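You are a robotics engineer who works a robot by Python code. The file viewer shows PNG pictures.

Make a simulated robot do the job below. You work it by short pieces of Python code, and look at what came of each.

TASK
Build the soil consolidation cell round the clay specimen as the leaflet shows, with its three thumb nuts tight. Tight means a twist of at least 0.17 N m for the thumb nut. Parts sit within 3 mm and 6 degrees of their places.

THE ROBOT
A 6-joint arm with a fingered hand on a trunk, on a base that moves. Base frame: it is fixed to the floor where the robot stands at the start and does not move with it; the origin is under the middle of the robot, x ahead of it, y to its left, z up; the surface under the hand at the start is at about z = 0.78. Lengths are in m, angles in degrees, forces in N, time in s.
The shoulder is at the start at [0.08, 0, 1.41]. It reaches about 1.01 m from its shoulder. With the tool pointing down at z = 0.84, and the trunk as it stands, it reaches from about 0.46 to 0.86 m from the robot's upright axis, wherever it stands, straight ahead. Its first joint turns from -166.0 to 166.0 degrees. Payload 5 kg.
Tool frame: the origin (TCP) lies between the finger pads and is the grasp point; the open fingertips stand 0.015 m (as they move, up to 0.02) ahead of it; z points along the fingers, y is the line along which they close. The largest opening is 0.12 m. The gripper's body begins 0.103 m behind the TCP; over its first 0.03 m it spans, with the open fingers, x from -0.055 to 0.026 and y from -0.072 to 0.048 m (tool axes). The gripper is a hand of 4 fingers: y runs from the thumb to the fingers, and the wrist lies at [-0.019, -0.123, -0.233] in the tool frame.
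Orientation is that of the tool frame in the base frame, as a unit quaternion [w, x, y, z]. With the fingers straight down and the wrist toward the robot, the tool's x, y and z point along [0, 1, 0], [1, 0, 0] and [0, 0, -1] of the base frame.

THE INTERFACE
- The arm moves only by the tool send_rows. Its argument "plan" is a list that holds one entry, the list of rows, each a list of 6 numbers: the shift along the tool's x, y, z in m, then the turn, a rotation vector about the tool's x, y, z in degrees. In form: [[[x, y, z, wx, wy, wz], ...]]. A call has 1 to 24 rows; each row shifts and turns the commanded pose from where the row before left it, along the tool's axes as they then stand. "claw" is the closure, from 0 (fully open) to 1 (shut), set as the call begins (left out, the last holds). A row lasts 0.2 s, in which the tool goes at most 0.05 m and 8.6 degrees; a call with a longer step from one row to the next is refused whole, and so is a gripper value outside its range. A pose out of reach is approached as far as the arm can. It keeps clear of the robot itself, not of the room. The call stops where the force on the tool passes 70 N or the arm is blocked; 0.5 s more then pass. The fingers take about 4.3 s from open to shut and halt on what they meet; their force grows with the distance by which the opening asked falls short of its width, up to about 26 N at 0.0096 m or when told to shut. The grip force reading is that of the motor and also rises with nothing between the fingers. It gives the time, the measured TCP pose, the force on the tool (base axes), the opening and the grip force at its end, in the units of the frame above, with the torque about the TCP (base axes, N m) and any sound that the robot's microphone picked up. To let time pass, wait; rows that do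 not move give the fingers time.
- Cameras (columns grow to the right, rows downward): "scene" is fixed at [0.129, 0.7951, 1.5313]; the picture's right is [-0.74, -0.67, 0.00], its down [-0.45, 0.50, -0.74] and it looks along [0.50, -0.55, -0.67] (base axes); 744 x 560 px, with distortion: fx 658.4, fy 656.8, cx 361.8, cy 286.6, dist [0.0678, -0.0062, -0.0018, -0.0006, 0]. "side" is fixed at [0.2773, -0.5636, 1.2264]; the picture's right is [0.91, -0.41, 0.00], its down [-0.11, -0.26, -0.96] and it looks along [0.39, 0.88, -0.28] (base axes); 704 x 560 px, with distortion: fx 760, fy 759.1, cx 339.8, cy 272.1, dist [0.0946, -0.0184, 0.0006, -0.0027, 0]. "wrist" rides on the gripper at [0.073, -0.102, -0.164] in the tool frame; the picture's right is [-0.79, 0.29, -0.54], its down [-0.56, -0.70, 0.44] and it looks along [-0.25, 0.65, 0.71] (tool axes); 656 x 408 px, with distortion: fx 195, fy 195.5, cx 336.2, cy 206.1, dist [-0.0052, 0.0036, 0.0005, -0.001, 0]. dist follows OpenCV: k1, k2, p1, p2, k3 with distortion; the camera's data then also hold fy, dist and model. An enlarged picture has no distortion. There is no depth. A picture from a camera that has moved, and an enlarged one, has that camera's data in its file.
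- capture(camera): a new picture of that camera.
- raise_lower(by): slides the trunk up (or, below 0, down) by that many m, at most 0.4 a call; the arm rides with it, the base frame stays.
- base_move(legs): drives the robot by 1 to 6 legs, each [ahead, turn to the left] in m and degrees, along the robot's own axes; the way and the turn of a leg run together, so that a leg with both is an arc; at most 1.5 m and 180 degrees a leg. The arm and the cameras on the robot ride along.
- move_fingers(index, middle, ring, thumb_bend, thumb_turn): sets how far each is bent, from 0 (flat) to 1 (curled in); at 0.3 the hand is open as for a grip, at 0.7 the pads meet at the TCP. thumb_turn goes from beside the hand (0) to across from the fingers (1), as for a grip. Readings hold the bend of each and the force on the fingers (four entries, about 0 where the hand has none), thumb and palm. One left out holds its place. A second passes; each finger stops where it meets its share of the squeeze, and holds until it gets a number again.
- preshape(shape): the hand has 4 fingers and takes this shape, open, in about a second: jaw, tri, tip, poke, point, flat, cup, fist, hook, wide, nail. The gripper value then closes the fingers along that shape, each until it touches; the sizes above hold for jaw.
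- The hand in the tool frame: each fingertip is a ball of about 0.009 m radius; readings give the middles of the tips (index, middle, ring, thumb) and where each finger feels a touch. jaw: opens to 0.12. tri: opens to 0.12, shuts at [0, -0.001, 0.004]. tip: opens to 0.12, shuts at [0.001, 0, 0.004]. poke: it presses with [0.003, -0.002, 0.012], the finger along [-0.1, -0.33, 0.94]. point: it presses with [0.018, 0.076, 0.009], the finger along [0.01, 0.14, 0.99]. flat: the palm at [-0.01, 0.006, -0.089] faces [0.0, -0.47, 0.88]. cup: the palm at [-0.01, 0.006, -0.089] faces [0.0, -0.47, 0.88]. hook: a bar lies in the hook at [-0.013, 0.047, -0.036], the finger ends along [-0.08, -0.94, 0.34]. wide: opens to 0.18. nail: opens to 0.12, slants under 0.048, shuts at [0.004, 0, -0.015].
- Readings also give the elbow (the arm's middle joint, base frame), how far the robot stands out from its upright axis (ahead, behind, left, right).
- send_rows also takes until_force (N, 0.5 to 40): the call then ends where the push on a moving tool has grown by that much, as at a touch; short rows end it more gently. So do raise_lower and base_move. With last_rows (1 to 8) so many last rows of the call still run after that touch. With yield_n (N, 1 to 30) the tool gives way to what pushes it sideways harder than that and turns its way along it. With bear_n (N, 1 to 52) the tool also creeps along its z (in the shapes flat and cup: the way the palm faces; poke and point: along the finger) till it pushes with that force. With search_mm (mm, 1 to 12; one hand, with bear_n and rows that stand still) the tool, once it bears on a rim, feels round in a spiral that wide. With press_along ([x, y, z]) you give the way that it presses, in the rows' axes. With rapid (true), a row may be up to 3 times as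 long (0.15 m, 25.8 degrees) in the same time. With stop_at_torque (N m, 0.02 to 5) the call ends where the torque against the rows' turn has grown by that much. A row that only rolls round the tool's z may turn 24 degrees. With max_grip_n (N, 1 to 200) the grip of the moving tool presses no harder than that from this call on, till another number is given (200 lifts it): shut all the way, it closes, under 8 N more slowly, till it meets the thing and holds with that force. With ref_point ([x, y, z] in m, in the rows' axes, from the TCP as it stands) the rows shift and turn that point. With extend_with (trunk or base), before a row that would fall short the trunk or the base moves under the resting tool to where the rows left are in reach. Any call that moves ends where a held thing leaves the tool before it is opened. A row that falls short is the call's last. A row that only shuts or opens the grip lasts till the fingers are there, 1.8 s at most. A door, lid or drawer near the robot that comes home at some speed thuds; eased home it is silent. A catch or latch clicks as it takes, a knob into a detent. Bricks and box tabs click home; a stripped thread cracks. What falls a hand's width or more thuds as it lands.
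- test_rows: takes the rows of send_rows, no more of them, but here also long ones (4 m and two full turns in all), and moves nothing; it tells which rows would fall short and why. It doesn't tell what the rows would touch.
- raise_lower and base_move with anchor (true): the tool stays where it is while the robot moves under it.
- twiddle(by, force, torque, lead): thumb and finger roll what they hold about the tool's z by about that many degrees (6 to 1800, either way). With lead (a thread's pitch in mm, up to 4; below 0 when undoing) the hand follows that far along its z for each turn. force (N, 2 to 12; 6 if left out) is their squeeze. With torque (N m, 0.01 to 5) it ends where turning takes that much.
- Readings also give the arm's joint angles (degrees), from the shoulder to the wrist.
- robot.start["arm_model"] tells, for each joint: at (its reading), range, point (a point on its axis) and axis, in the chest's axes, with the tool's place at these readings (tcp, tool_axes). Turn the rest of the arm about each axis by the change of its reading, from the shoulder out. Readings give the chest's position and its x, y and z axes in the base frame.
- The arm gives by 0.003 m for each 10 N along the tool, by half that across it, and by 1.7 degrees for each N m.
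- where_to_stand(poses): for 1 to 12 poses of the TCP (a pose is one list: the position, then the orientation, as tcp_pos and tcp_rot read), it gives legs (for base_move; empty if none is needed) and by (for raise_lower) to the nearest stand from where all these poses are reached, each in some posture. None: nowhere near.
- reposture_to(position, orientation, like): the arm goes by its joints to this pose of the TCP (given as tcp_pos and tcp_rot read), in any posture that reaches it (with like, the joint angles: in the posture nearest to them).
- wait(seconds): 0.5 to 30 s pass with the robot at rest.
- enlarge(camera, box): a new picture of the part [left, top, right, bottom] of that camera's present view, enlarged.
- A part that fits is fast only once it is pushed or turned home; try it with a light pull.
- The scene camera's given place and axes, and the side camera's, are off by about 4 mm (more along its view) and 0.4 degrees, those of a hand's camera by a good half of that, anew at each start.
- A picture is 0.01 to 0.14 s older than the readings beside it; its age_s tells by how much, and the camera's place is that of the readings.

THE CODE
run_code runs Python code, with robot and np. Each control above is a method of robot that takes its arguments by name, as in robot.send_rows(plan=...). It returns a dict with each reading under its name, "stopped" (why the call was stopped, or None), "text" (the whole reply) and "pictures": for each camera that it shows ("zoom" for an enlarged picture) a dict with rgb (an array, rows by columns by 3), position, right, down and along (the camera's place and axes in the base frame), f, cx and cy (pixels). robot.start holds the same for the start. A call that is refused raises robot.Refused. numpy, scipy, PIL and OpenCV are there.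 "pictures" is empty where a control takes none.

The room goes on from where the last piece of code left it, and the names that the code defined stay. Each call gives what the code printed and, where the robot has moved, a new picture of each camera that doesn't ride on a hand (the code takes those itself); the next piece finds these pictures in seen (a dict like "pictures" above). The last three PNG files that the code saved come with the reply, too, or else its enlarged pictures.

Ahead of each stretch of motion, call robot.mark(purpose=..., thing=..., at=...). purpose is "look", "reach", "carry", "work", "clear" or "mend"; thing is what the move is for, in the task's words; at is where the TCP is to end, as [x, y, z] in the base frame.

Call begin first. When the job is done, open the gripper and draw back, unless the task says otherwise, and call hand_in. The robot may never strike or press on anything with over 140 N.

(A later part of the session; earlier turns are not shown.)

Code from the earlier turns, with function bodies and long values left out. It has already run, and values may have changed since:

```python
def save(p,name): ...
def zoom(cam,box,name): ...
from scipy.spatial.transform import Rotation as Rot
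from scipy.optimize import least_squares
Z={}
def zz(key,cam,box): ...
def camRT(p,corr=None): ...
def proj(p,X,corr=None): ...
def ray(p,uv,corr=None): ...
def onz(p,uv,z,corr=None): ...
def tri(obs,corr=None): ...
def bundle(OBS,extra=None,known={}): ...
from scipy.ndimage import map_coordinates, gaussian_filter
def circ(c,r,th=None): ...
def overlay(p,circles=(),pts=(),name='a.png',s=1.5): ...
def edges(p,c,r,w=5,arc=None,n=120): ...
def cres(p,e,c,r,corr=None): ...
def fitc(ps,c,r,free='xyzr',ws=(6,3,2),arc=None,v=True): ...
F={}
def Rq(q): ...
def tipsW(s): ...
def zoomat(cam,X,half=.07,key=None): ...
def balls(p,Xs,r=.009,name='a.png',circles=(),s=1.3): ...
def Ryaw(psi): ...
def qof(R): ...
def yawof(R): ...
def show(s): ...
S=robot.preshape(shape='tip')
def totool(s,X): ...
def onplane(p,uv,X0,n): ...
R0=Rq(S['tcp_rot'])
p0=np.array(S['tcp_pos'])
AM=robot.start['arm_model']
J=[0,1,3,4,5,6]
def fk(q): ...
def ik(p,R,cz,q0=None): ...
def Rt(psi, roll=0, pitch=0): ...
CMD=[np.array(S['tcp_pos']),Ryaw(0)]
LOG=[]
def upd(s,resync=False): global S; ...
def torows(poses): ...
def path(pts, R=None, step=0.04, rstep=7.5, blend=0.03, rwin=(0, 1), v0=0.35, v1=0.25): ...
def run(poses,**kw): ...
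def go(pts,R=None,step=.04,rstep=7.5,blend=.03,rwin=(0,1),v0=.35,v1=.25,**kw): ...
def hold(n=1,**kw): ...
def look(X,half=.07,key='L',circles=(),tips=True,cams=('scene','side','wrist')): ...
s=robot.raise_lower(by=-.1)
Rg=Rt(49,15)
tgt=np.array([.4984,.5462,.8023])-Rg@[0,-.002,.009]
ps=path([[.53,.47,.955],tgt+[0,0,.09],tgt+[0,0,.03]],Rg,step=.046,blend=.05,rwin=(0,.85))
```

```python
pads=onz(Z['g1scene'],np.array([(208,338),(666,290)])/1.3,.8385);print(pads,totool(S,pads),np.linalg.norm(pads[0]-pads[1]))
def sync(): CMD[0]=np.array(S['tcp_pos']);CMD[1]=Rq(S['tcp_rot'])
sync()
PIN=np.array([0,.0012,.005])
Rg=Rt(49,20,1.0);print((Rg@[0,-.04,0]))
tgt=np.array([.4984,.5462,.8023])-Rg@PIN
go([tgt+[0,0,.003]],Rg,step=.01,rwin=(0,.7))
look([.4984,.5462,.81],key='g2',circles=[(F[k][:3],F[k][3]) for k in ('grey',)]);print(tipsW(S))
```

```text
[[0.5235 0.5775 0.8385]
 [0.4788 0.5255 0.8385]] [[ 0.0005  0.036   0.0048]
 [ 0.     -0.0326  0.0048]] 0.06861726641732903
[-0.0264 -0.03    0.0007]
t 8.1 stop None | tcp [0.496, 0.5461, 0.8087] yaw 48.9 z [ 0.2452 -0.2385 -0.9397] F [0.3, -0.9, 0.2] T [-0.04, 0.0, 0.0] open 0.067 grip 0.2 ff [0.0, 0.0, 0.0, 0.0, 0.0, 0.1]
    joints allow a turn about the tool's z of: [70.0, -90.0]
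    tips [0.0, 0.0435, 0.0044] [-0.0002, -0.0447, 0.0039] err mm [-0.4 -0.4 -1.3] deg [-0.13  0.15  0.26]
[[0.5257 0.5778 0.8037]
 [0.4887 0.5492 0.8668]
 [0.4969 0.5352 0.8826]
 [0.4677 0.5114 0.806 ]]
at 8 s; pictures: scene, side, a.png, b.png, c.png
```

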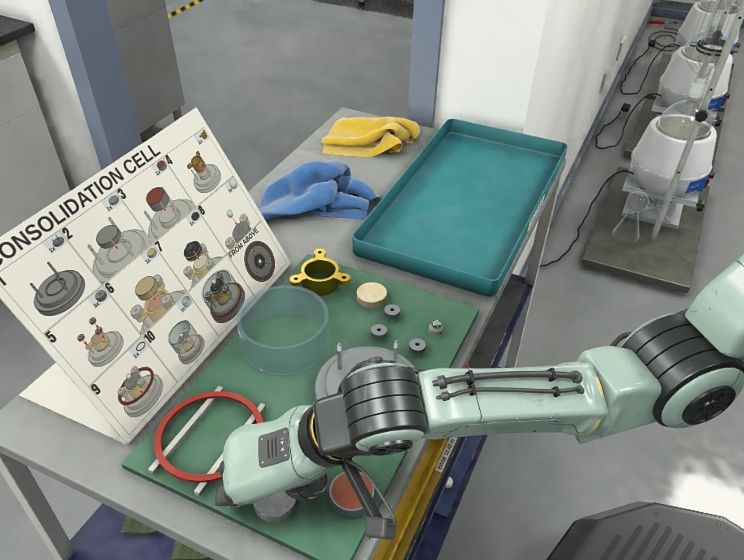

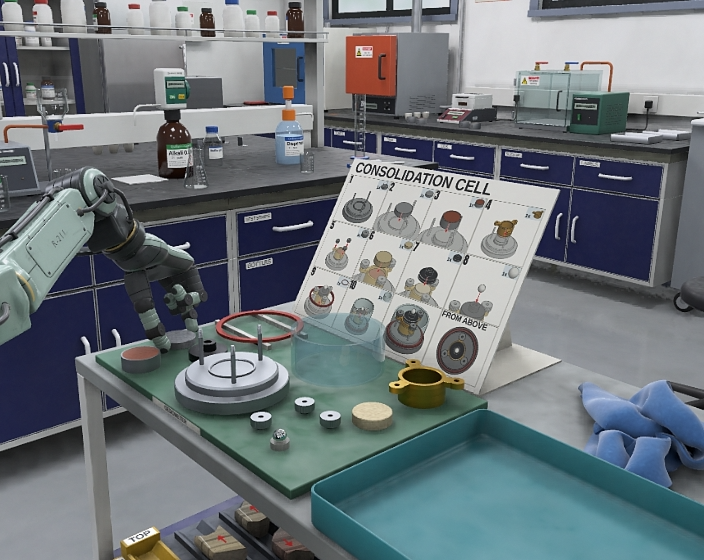

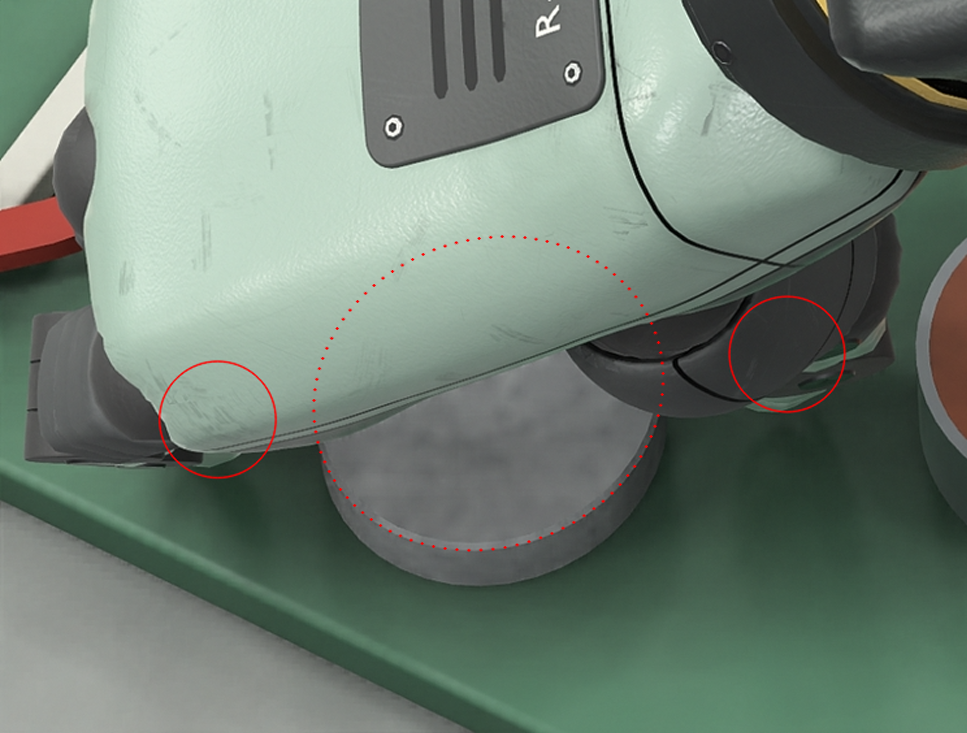

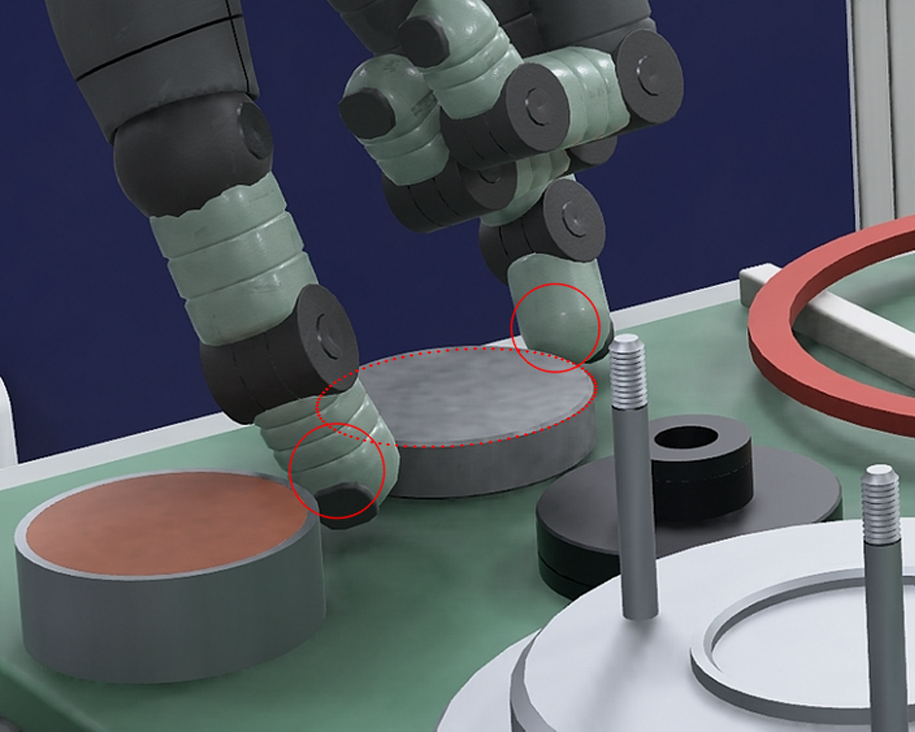

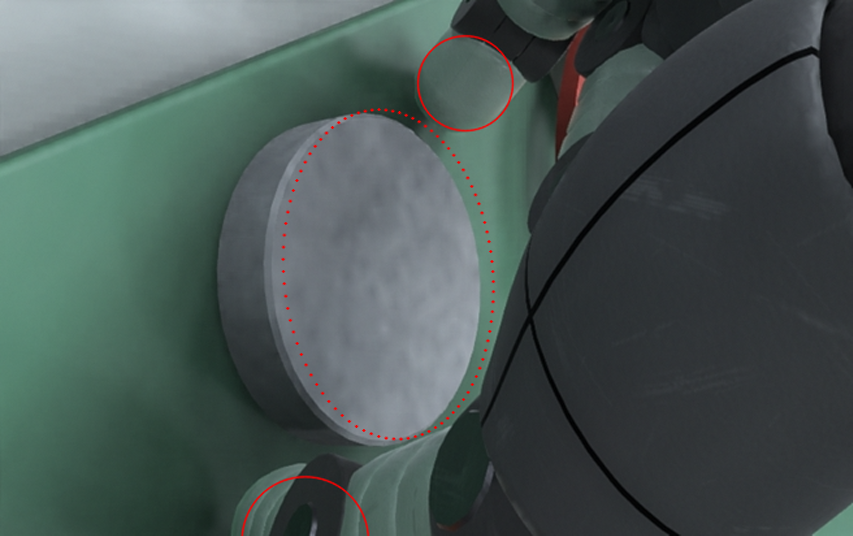

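```python
def lin(d,n): return [(CMD[0]+np.array(d)*(i+1)/n,CMD[1]) for i in range(n)]
sync()
s=run(lin([0,0.0008,-.0056],8),until_force=1.5);print(s['text']);print(tipsW(S))
```

```text
t 9.3 stop stopped in row 3: the force on the tool changed by as much as was asked; the commanded pose now lies on the row's line, as far along as the tool got | tcp [0.496, 0.5466, 0.8083] yaw 48.9 z [ 0.246  -0.2367 -0.9399] F [0.3, -0.3, 0.0] T [0.03, -0.02, -0.01] open 0.0671 grip 0.1 ff [0.7, 0.0, 0.0, 0.0, 0.0, 0.1]
    touch: [[0.0034, 0.0472, 0.0146], -, -, -]
    joints allow a turn about the tool's z of: [70.0, -90.0]
    stopped in row 3: the force on the tool changed by as much as was asked; the commanded pose now lies on the row's line, as far along as the tool got
    tips [0.0, 0.0435, 0.0044] [-0.0002, -0.0447, 0.0039] err mm [0. 0. 0.] deg [0. 0. 0.]
clock: 9.3
tcp_pos: [0.496, 0.5466, 0.8083]
tcp_rot: [0.159, 0.344, 0.923, -0.069]
wrist_force: [0.3, -0.3, 0.0]
ft_torque: [0.03, -0.02, -0.01]
opening: 0.0671
gripper_force: 0.1
shape: tip
bend: [0.47, 0.93, 0.95, 0.47, 1.0]
finger forces: [0.7, 0.0, 0.0, 0.0, 0.0, 0.1]
fingertips: [[0.0, 0.0435, 0.0044], [-0.0127, -0.0036, -0.0571], [-0.0325, -0.0091, -0.0666], [-0.0002, -0.0447, 0.0039]]
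touch: [[0.0034, 0.0472, 0.0146], -, -, -]
joint angles: [-59.6, 30.3, 0.0, 75.8, -23.3, -72.9, 4.0]
elbow: [0.1986, 0.2053, 0.9769]
joints allow a turn about the tool's z of: [70.0, -90.0]
trunk travel left (down, up): [-0.59, 0.25]
robot x, y, heading: [-0.0024, 0.0034, 0.1]
stands out: [0.55, 0.296, 0.62, 0.338]
chest position: [-0.0004, -0.0001, 1.3107]
chest axes: [[1.0, 0.0, 0.0], [0.0, 1.0, -0.0001], [0.0, 0.0001, 1.0]]
stopped in row 3: the force on the tool changed by as much as was asked; the commanded pose now lies on the row's line, as far along as the tool got
[[0.5257 0.5784 0.8034]
 [0.4886 0.5496 0.8664]
 [0.4968 0.5356 0.8821]
 [0.4677 0.5119 0.8055]]
at 9 s; pictures: scene, side
```

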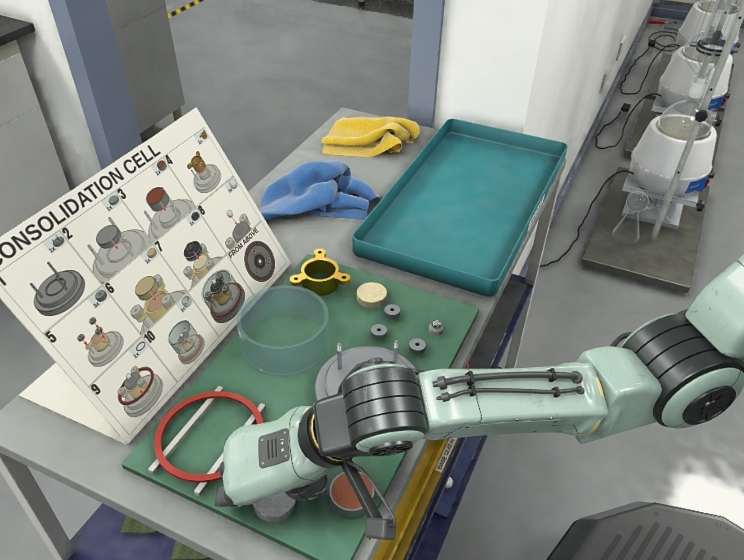

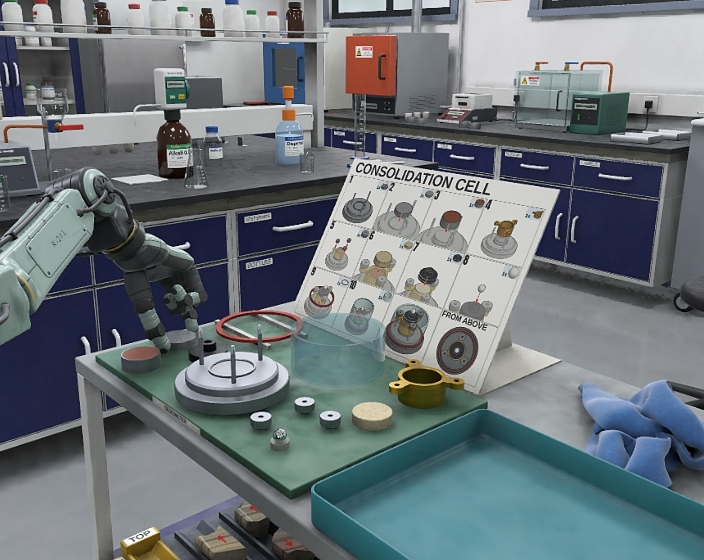

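```python
def about(pt,R): return (np.array(pt)+R@CMD[1].T@(CMD[0]-pt),R)
Rn=CMD[1]@Rot.from_euler('X',-.5,degrees=True).as_matrix()
q=about(tipsW(S)[0],Rn);q=(q[0]+[0,0,.0002],q[1])
s=run([q]*5,claw=1,max_grip_n=12)
look([.4984,.5462,.81],key='g3',circles=[(F[k][:3],F[k][3]) for k in ('grey',)]);print(tipsW(S))
```

```text
t 10.8 stop None | tcp [0.4971, 0.5451, 0.808] yaw 48.8 z [ 0.2537 -0.2319 -0.9391] F [-0.2, 0.5, 0.6] T [-0.03, -0.02, 0.0] open 0.0494 grip 12.2 ff [9.7, 0.0, 0.0, 0.0, 9.1, 0.1]
    mean force: [0.62, 0.39, 0.54]
    touch: [[0.0, 0.0262, 0.0046], -, -, [0.0009, -0.0272, 0.005]]
    joints allow a turn about the tool's z of: [70.0, -90.0]
    tips [-0.0006, 0.0324, 0.0038] [0.0001, -0.0336, 0.0033] err mm [ 1.  -1.4 -0.1] deg [-0.02 -0.2  -0.33]
[[0.5198 0.5682 0.8044]
 [0.488  0.5487 0.8673]
 [0.4974 0.5351 0.8832]
 [0.4757 0.5191 0.8051]]
at 11 s; pictures: scene, side, a.png, b.png, c.png
```

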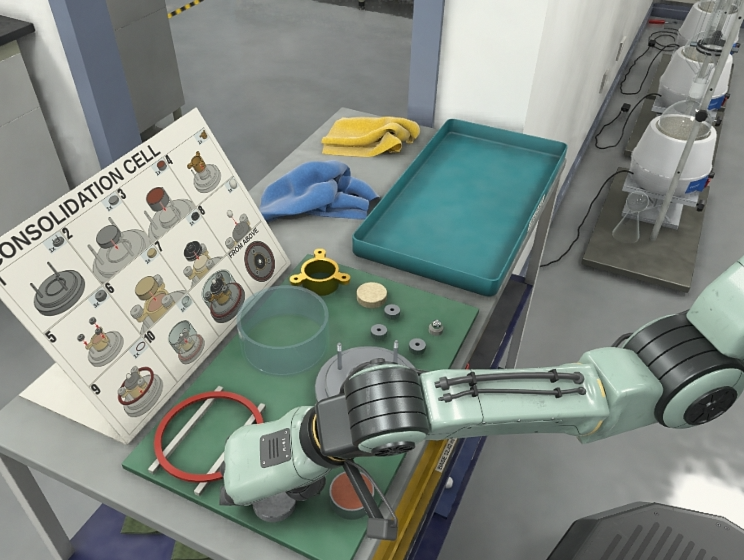

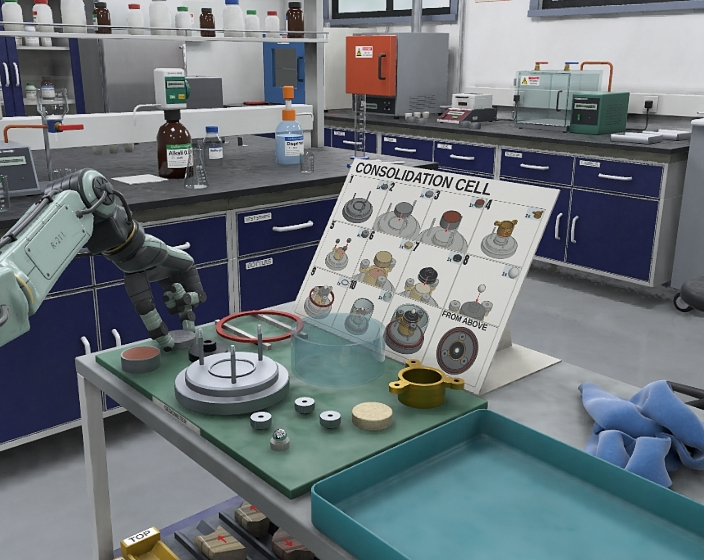

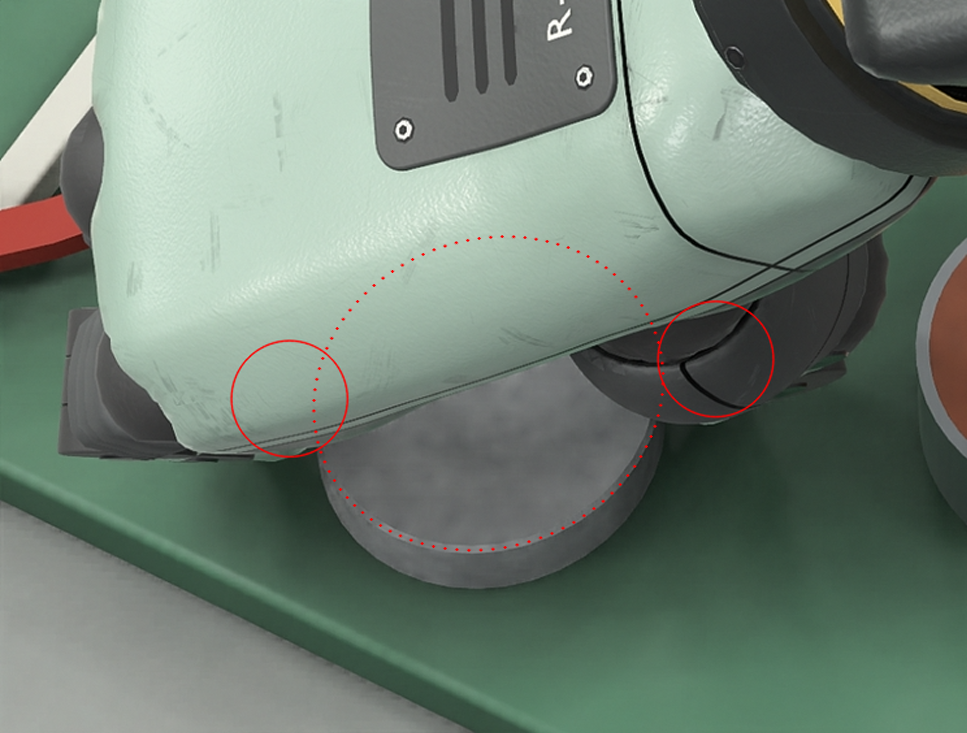

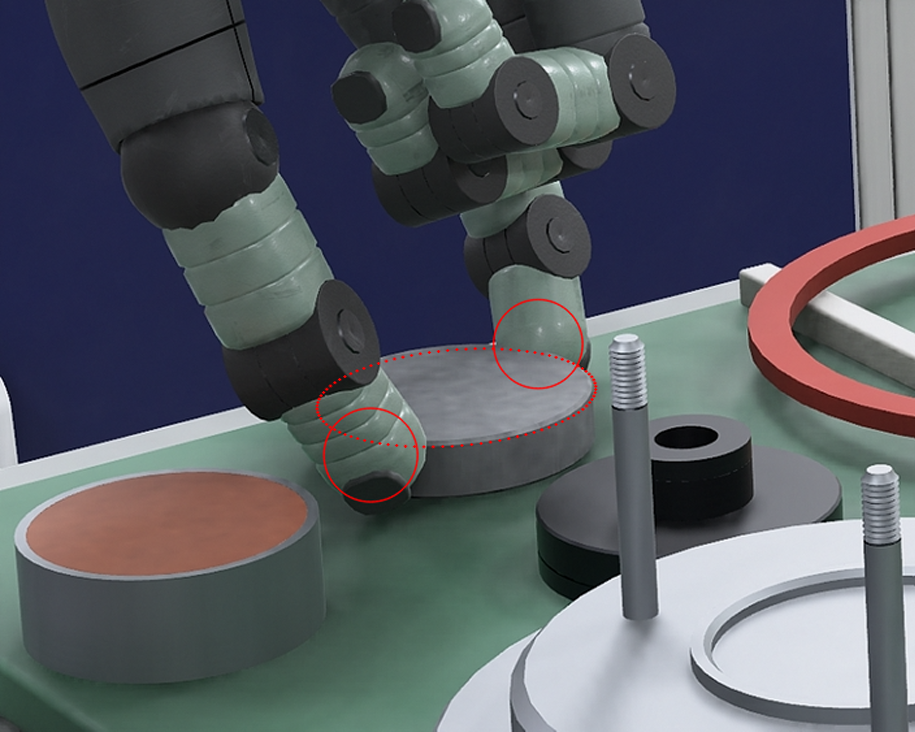

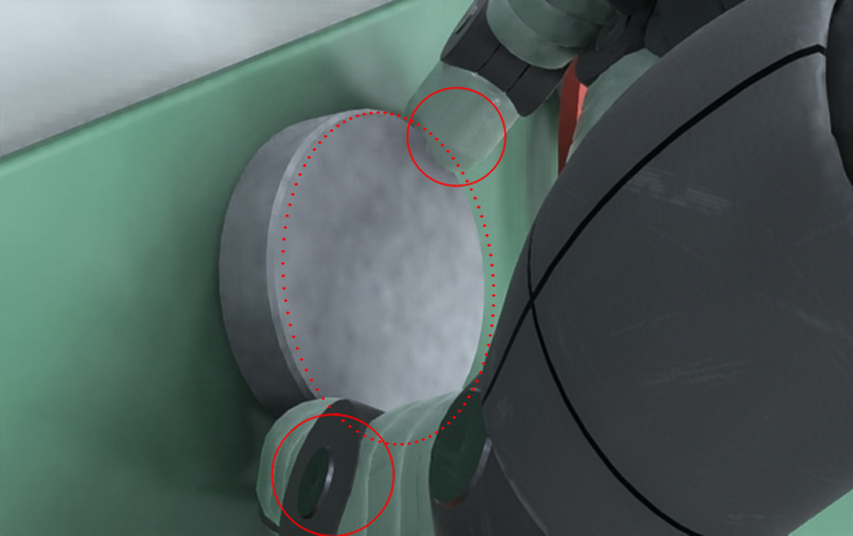

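```python
BC=np.array([.5261,.3454])
d=np.r_[BC-[.4985,.5468],.8355-.7923]
end=CMD[0]+d
robot.mark(purpose='carry',thing='lower porous stone',at=[float(v) for v in end-[0,0,.011]])
go([np.r_[CMD[0][:2],.915],np.r_[end[:2],.92],end],step=.03,blend=.03,v0=.2,v1=.15)
def fit3(ps,c,r,ws=(6,3,2),arc=None,free=[0,1,2,3,4],tilt=(0,0)):
    # circle with tilt: work in a rotated frame
    ps=[Z[p] if isinstance(p,str) else p for p in ps]
    x=np.r_[c,tilt,r].astype(float)
    def fr(p,x):
        Q=Rot.from_rotvec([x[3],x[4],0]).as_matrix();q=dict(p)
        for k in ('right','down','along'): q[k]=Q.T@p[k]
        q['position']=Q.T@(p['position']-x[:3]);return q
    for p in ps:
        if 'g' not in p: p['g']=np.stack([gaussian_filter(p['rgb'][...,i].astype(float),.8) for i in range(3)],-1)
    for w in ws:
        E=[edges(fr(p,x),np.zeros(3),x[5],w,arc) for p in ps]
        def res(y):
            z=x.copy();z[free]=y
            return np.concatenate([cres(fr(p,z),e,np.zeros(3),z[5]) for p,e in zip(ps,E) if len(e)])
        s=least_squares(res,x[free],loss='cauchy',f_scale=.5,x_scale=np.array([1e-3]*3+[.03]*2+[1e-3])[free]);x[free]=s.x
    print(x[:3],'tilt',np.degrees(x[3:5]).round(2),'r',x[5].round(4),'n',len(s.fun),'inl',(abs(s.fun)<.7).mean().round(2));return x
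look(np.r_[BC,.85],key='g4',circles=[(np.r_[BC,.8355+.0118],.027),(np.r_[BC,.8355+.0008],.0272),(np.r_[BC,.8275],.031)],tips=False);
```

```text
t 14.2 stop None | tcp [0.5224, 0.3447, 0.8504] yaw 48.8 z [ 0.2512 -0.2331 -0.9395] F [-0.3, 1.2, -0.5] T [0.02, -0.02, -0.02] open 0.0466 grip 12.1 ff [11.1, 0.1, 0.0, 0.0, 10.4, 0.0]
    touch: [[0.0004, 0.0263, 0.0057], -, -, [0.0012, -0.0268, 0.0059]]
    joints allow a turn about the tool's z of: [100.0, -80.0]
    tips [-0.0003, 0.0316, 0.0048] [0.0001, -0.0341, 0.0038] err mm [-1.3 -0.4 -0.9] deg [-0.09 -0.06 -0.35]
at 14 s; pictures: scene, side, a.png, b.png, c.png
```

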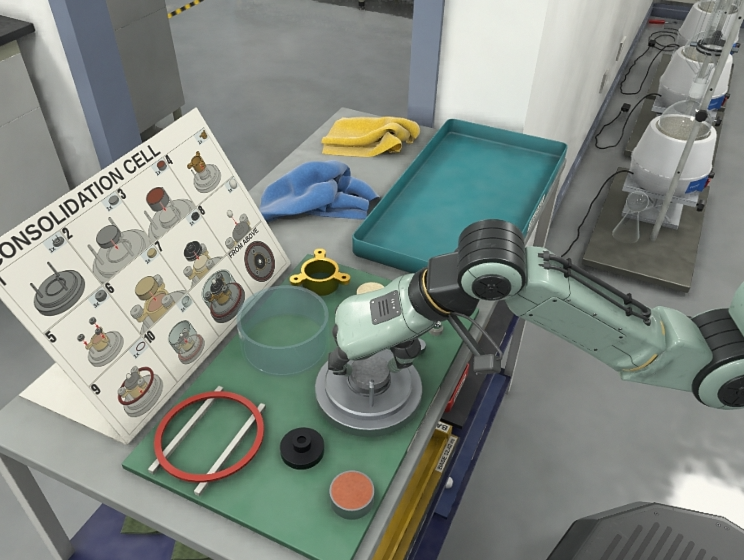

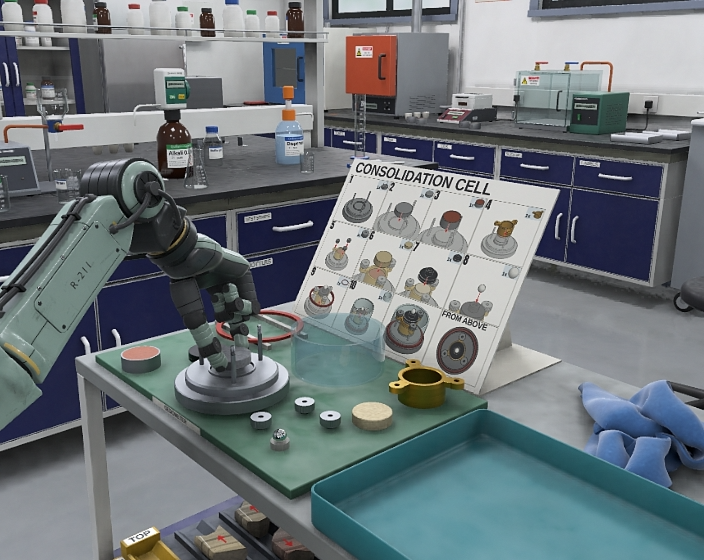

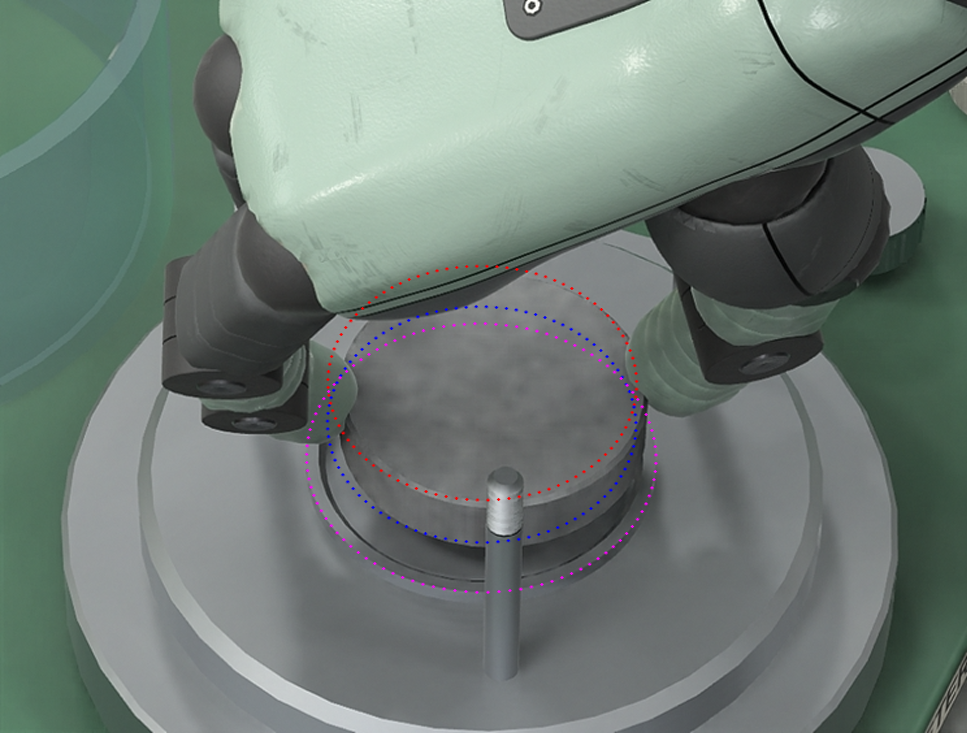

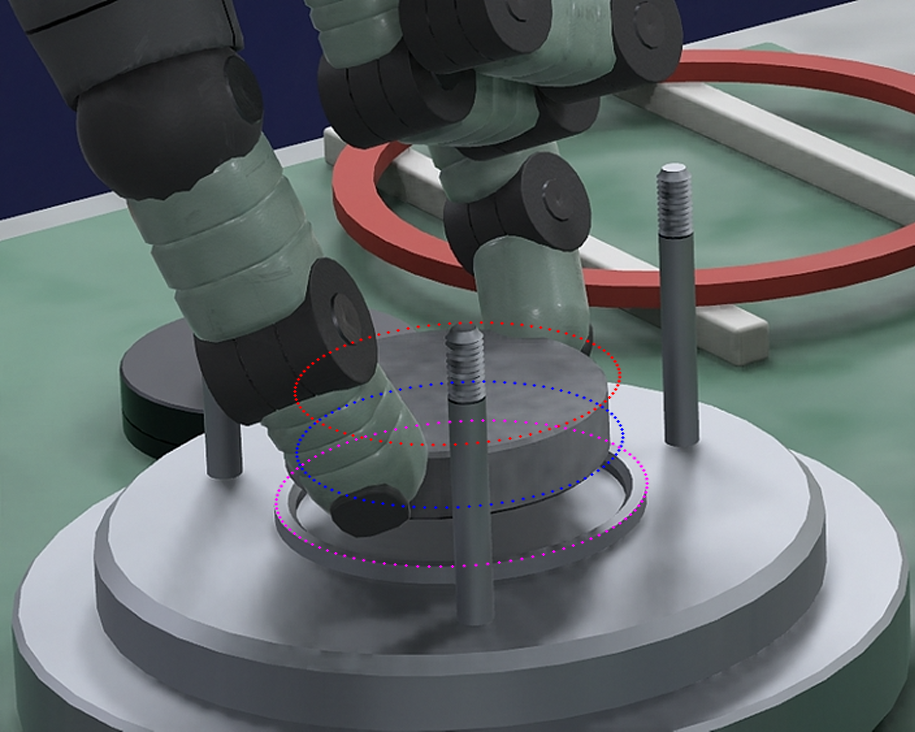

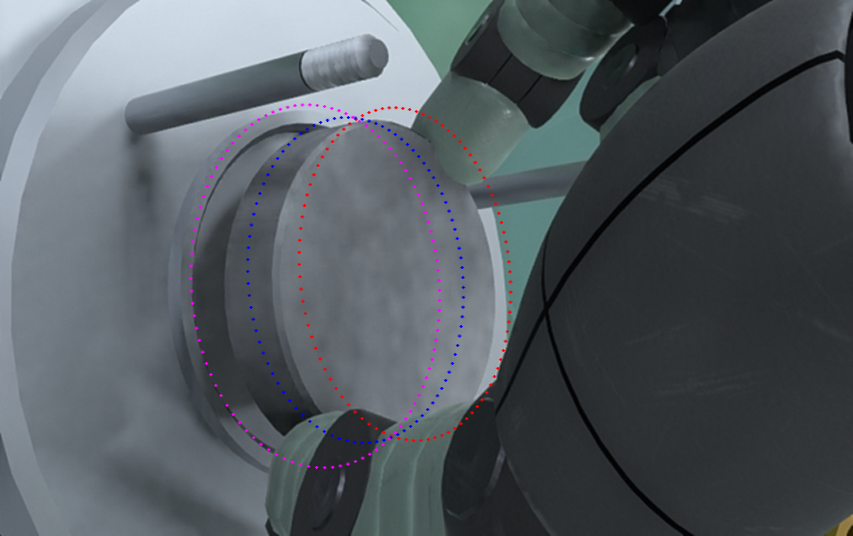

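```python
x=fit3(['g4scene','g4side'],[BC[0]-.0025,BC[1]-.0005,.8355+.0118-.0012],.027,ws=(4,2,2))
x2=fit3(['g4scene','g4side'],[BC[0]-.0025,BC[1]-.0005,.8355+.0008-.0012],.027,ws=(4,2,2),arc=(-85,85),free=[0,1,2])
cs=[(x[:3],.027),(x2[:3],.027)]
overlay(Z['g4scene'],cs,name='a.png');overlay(Z['g4side'],cs,name='b.png')
```

```text
[0.5238 0.3448 0.8462] tilt [ 1.02 -0.19] r 0.027 n 156 inl 0.81
[0.5241 0.3445 0.8355] tilt [0. 0.] r 0.027 n 159 inl 0.81
at 14 s; pictures: a.png, b.png
```

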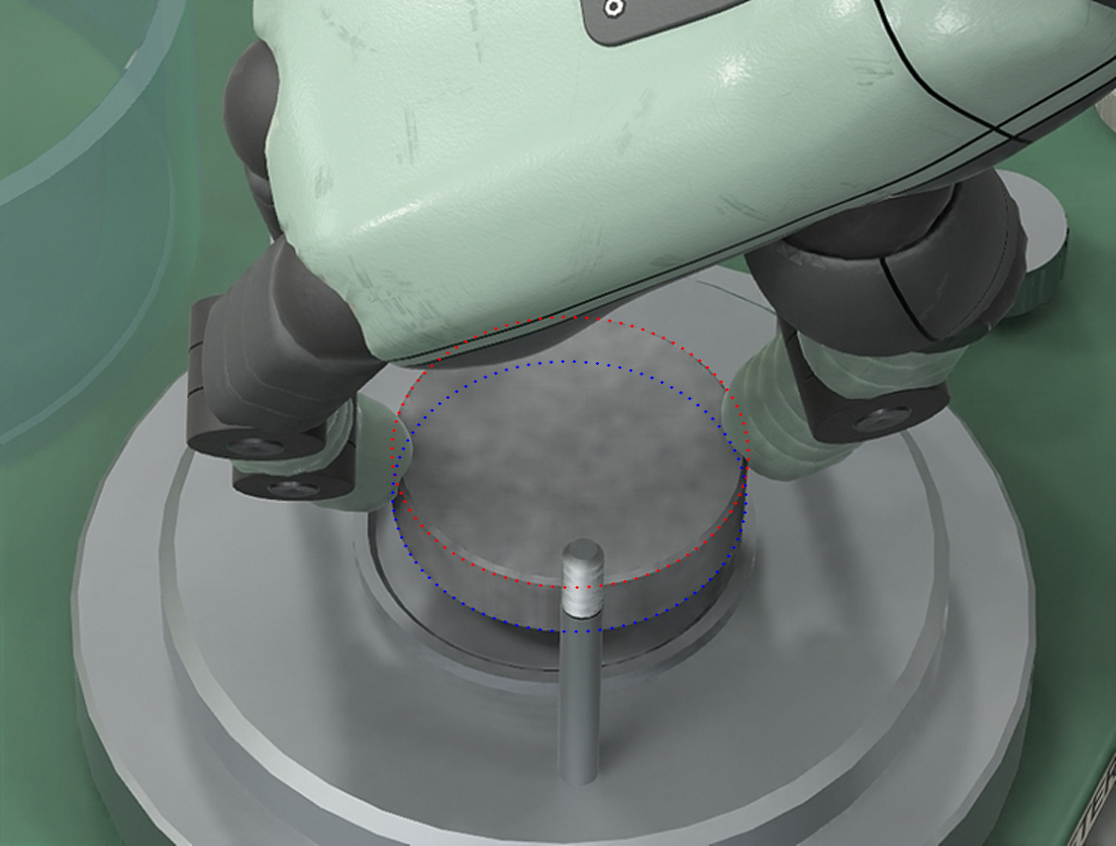

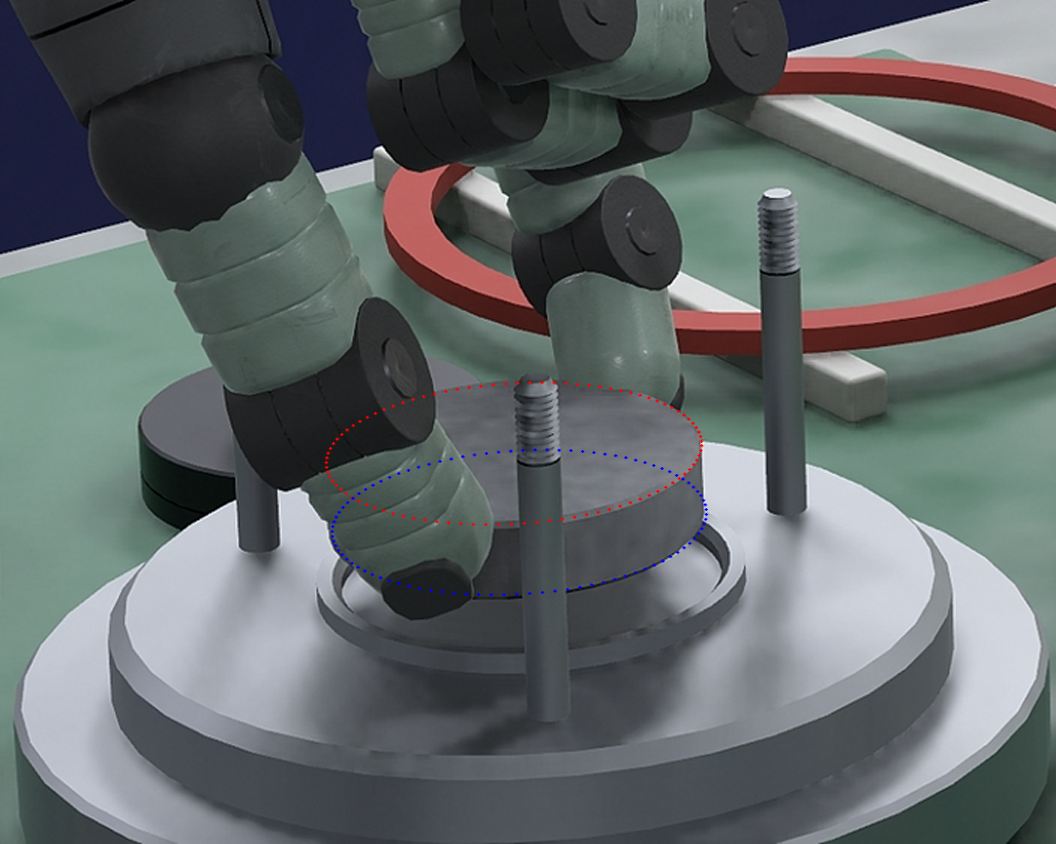

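```python
run(lin([.0022,.0006,-.0055],3))
look(np.r_[BC,.85],key='g5',circles=[(np.r_[BC,.8407],.027),(np.r_[BC,.8275],.031)],tips=False);
x=fit3(['g5scene','g5side'],np.r_[BC,.8407],.027,ws=(5,3,2))
```

```text
t 15.3 stop None | tcp [0.5248, 0.3453, 0.8444] yaw 48.9 z [ 0.2496 -0.232  -0.9401] F [-0.4, -0.4, -1.5] T [-0.01, 0.0, -0.02] open 0.0466 grip 12.1 ff [11.1, 0.0, 0.0, 0.0, 10.5, 0.1]
    touch: [[-0.0001, 0.0261, 0.0053], -, -, [0.0014, -0.0261, 0.0066]]
    joints allow a turn about the tool's z of: [100.0, -80.0]
    tips [-0.0003, 0.0316, 0.0048] [0.0001, -0.0341, 0.0038] err mm [-1.1 -0.4 -1.4] deg [-0.06  0.08 -0.21]
[0.5256 0.3451 0.8406] tilt [ 0.73 -0.55] r 0.027 n 161 inl 0.81
at 15 s; pictures: scene, side, a.png, b.png, c.png
```

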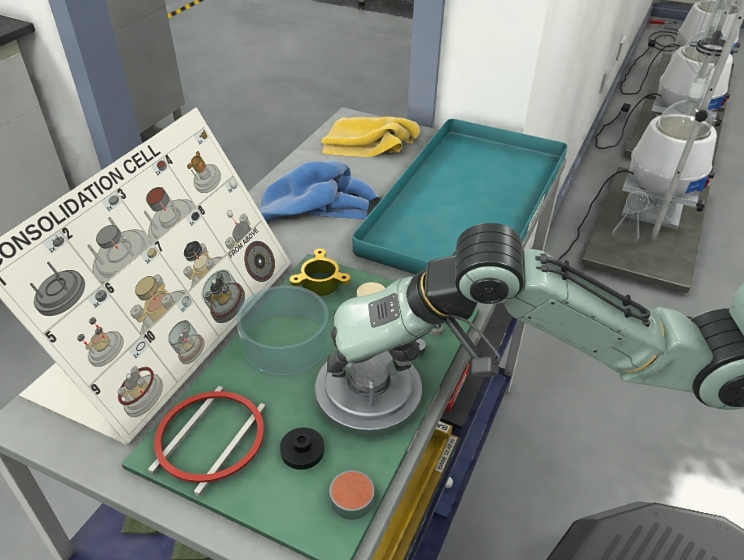

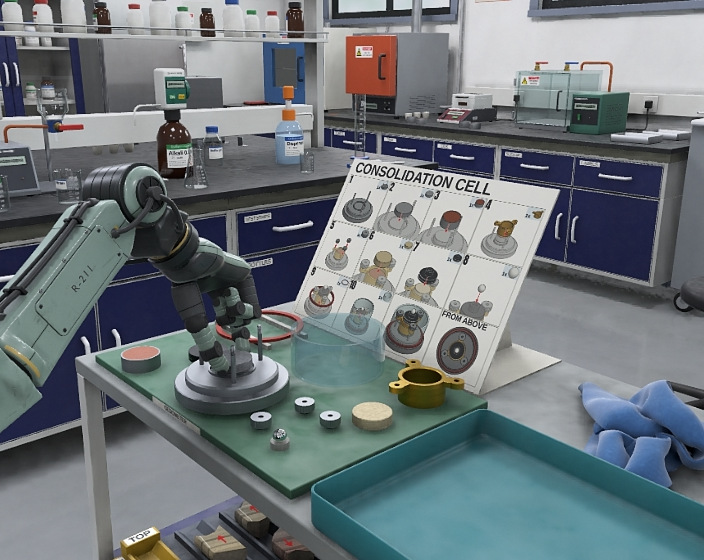

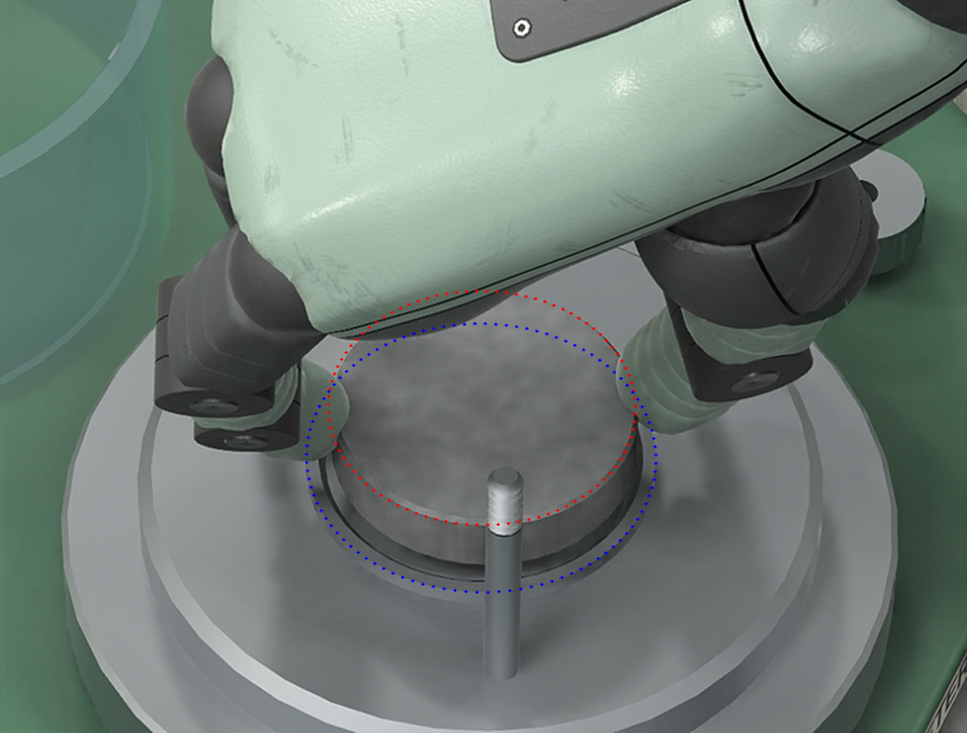

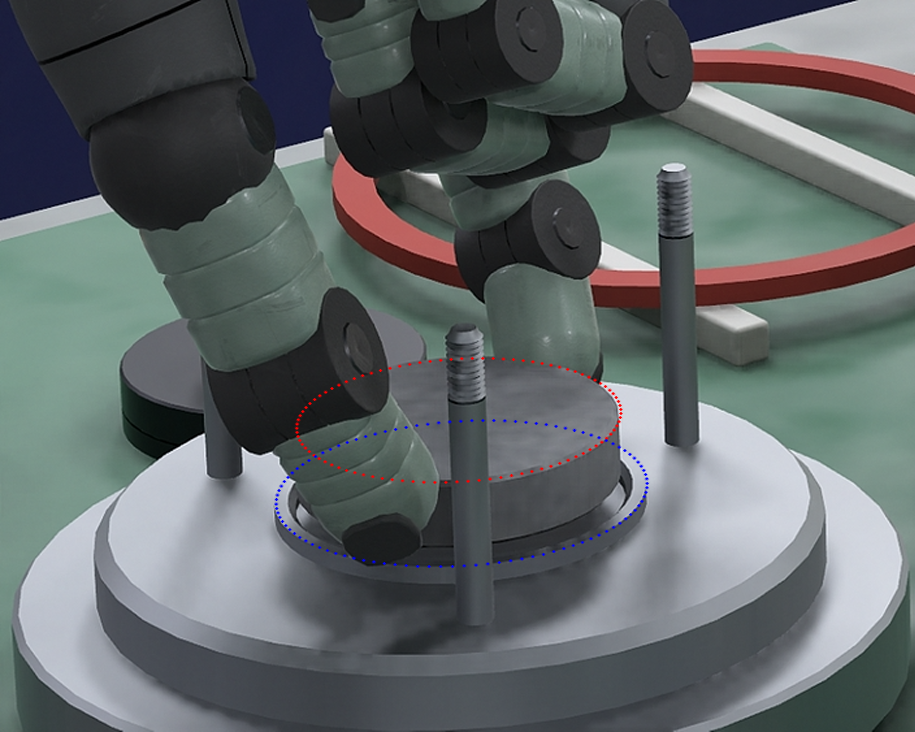

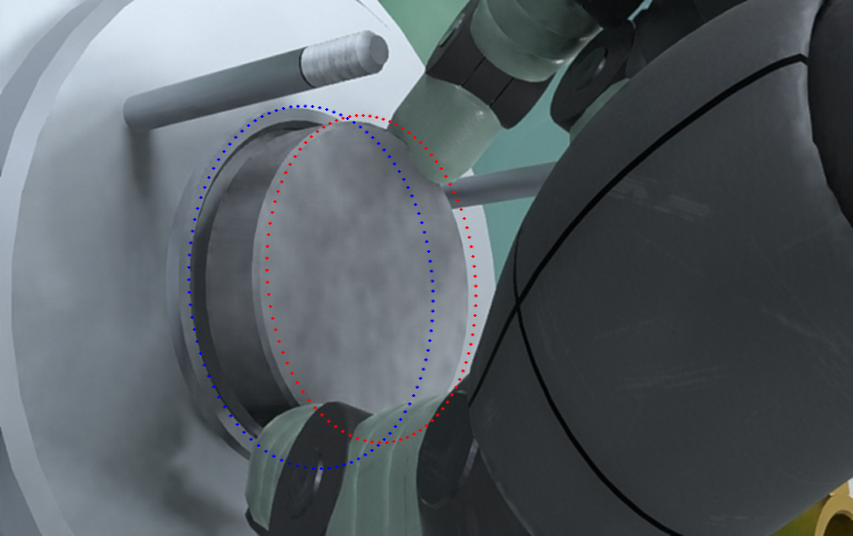

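```python
def filt(s,a=.5,b=.4):
    CMD[0]=CMD[0]+a*(np.array(s['tcp_pos'])-CMD[0])
    CMD[1]=Rot.from_rotvec(b*Rot.from_matrix(Rq(s['tcp_rot'])@CMD[1].T).as_rotvec()).as_matrix()@CMD[1]
def run(poses,**kw):
    for i in range(0,len(poses),24):
        ch=poses[i:i+24];s=robot.send_rows(plan=[torows(ch)],**kw)
        if s['stopped'] or 'bear_n' in kw or 'yield_n' in kw:
            j=np.argmin([np.linalg.norm(q[0]-s['tcp_pos'])+.2*Rot.from_matrix(q[1].T@Rq(s['tcp_rot'])).magnitude() for q in ch])
            CMD[0],CMD[1]=np.array(s['tcp_pos']),ch[j][1];upd(s)
            big=np.degrees(Rot.from_matrix(CMD[1].T@Rq(s['tcp_rot'])).magnitude())>.8
            filt(s,1,1 if big else .4)
            if s['stopped']: return s
        else:
            CMD[0],CMD[1]=ch[-1];upd(s);filt(s)
    return s
run(lin([.0005,.0003,-.0008],1)+[(p+[.0005,.0003,-.0008],R) for p,R in lin([0,0,-.0048],6)],until_force=2.5)
look(np.r_[BC,.85],key='g6',circles=[(np.r_[BC,.8363],.027),(np.r_[BC,.8275],.031)],tips=False);
x=fit3(['g6scene','g6side'],np.r_[BC,.837],.027,ws=(5,3,2))
```

```text
t 16.9 stop None | tcp [0.5247, 0.3438, 0.8404] yaw 48.6 z [ 0.2535 -0.2324 -0.939 ] F [0.3, -0.5, 1.5] T [-0.04, 0.0, 0.03] open 0.0468 grip 12.1 ff [11.5, 0.1, 0.0, 0.0, 11.3, 0.0]
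    touch: [[-0.0004, 0.0246, 0.0055], -, -, [0.0005, -0.0268, 0.0048]]
    joints allow a turn about the tool's z of: [100.0, -80.0]
    tips [-0.0003, 0.0316, 0.0048] [0.0001, -0.034, 0.003] err mm [-1.7 -2.2  0.2] deg [-0.01 -0.23 -0.47]
[0.5255 0.345  0.8368] tilt [ 0.41 -0.19] r 0.027 n 134 inl 0.74
at 17 s; pictures: scene, side, a.png, b.png, c.png
```

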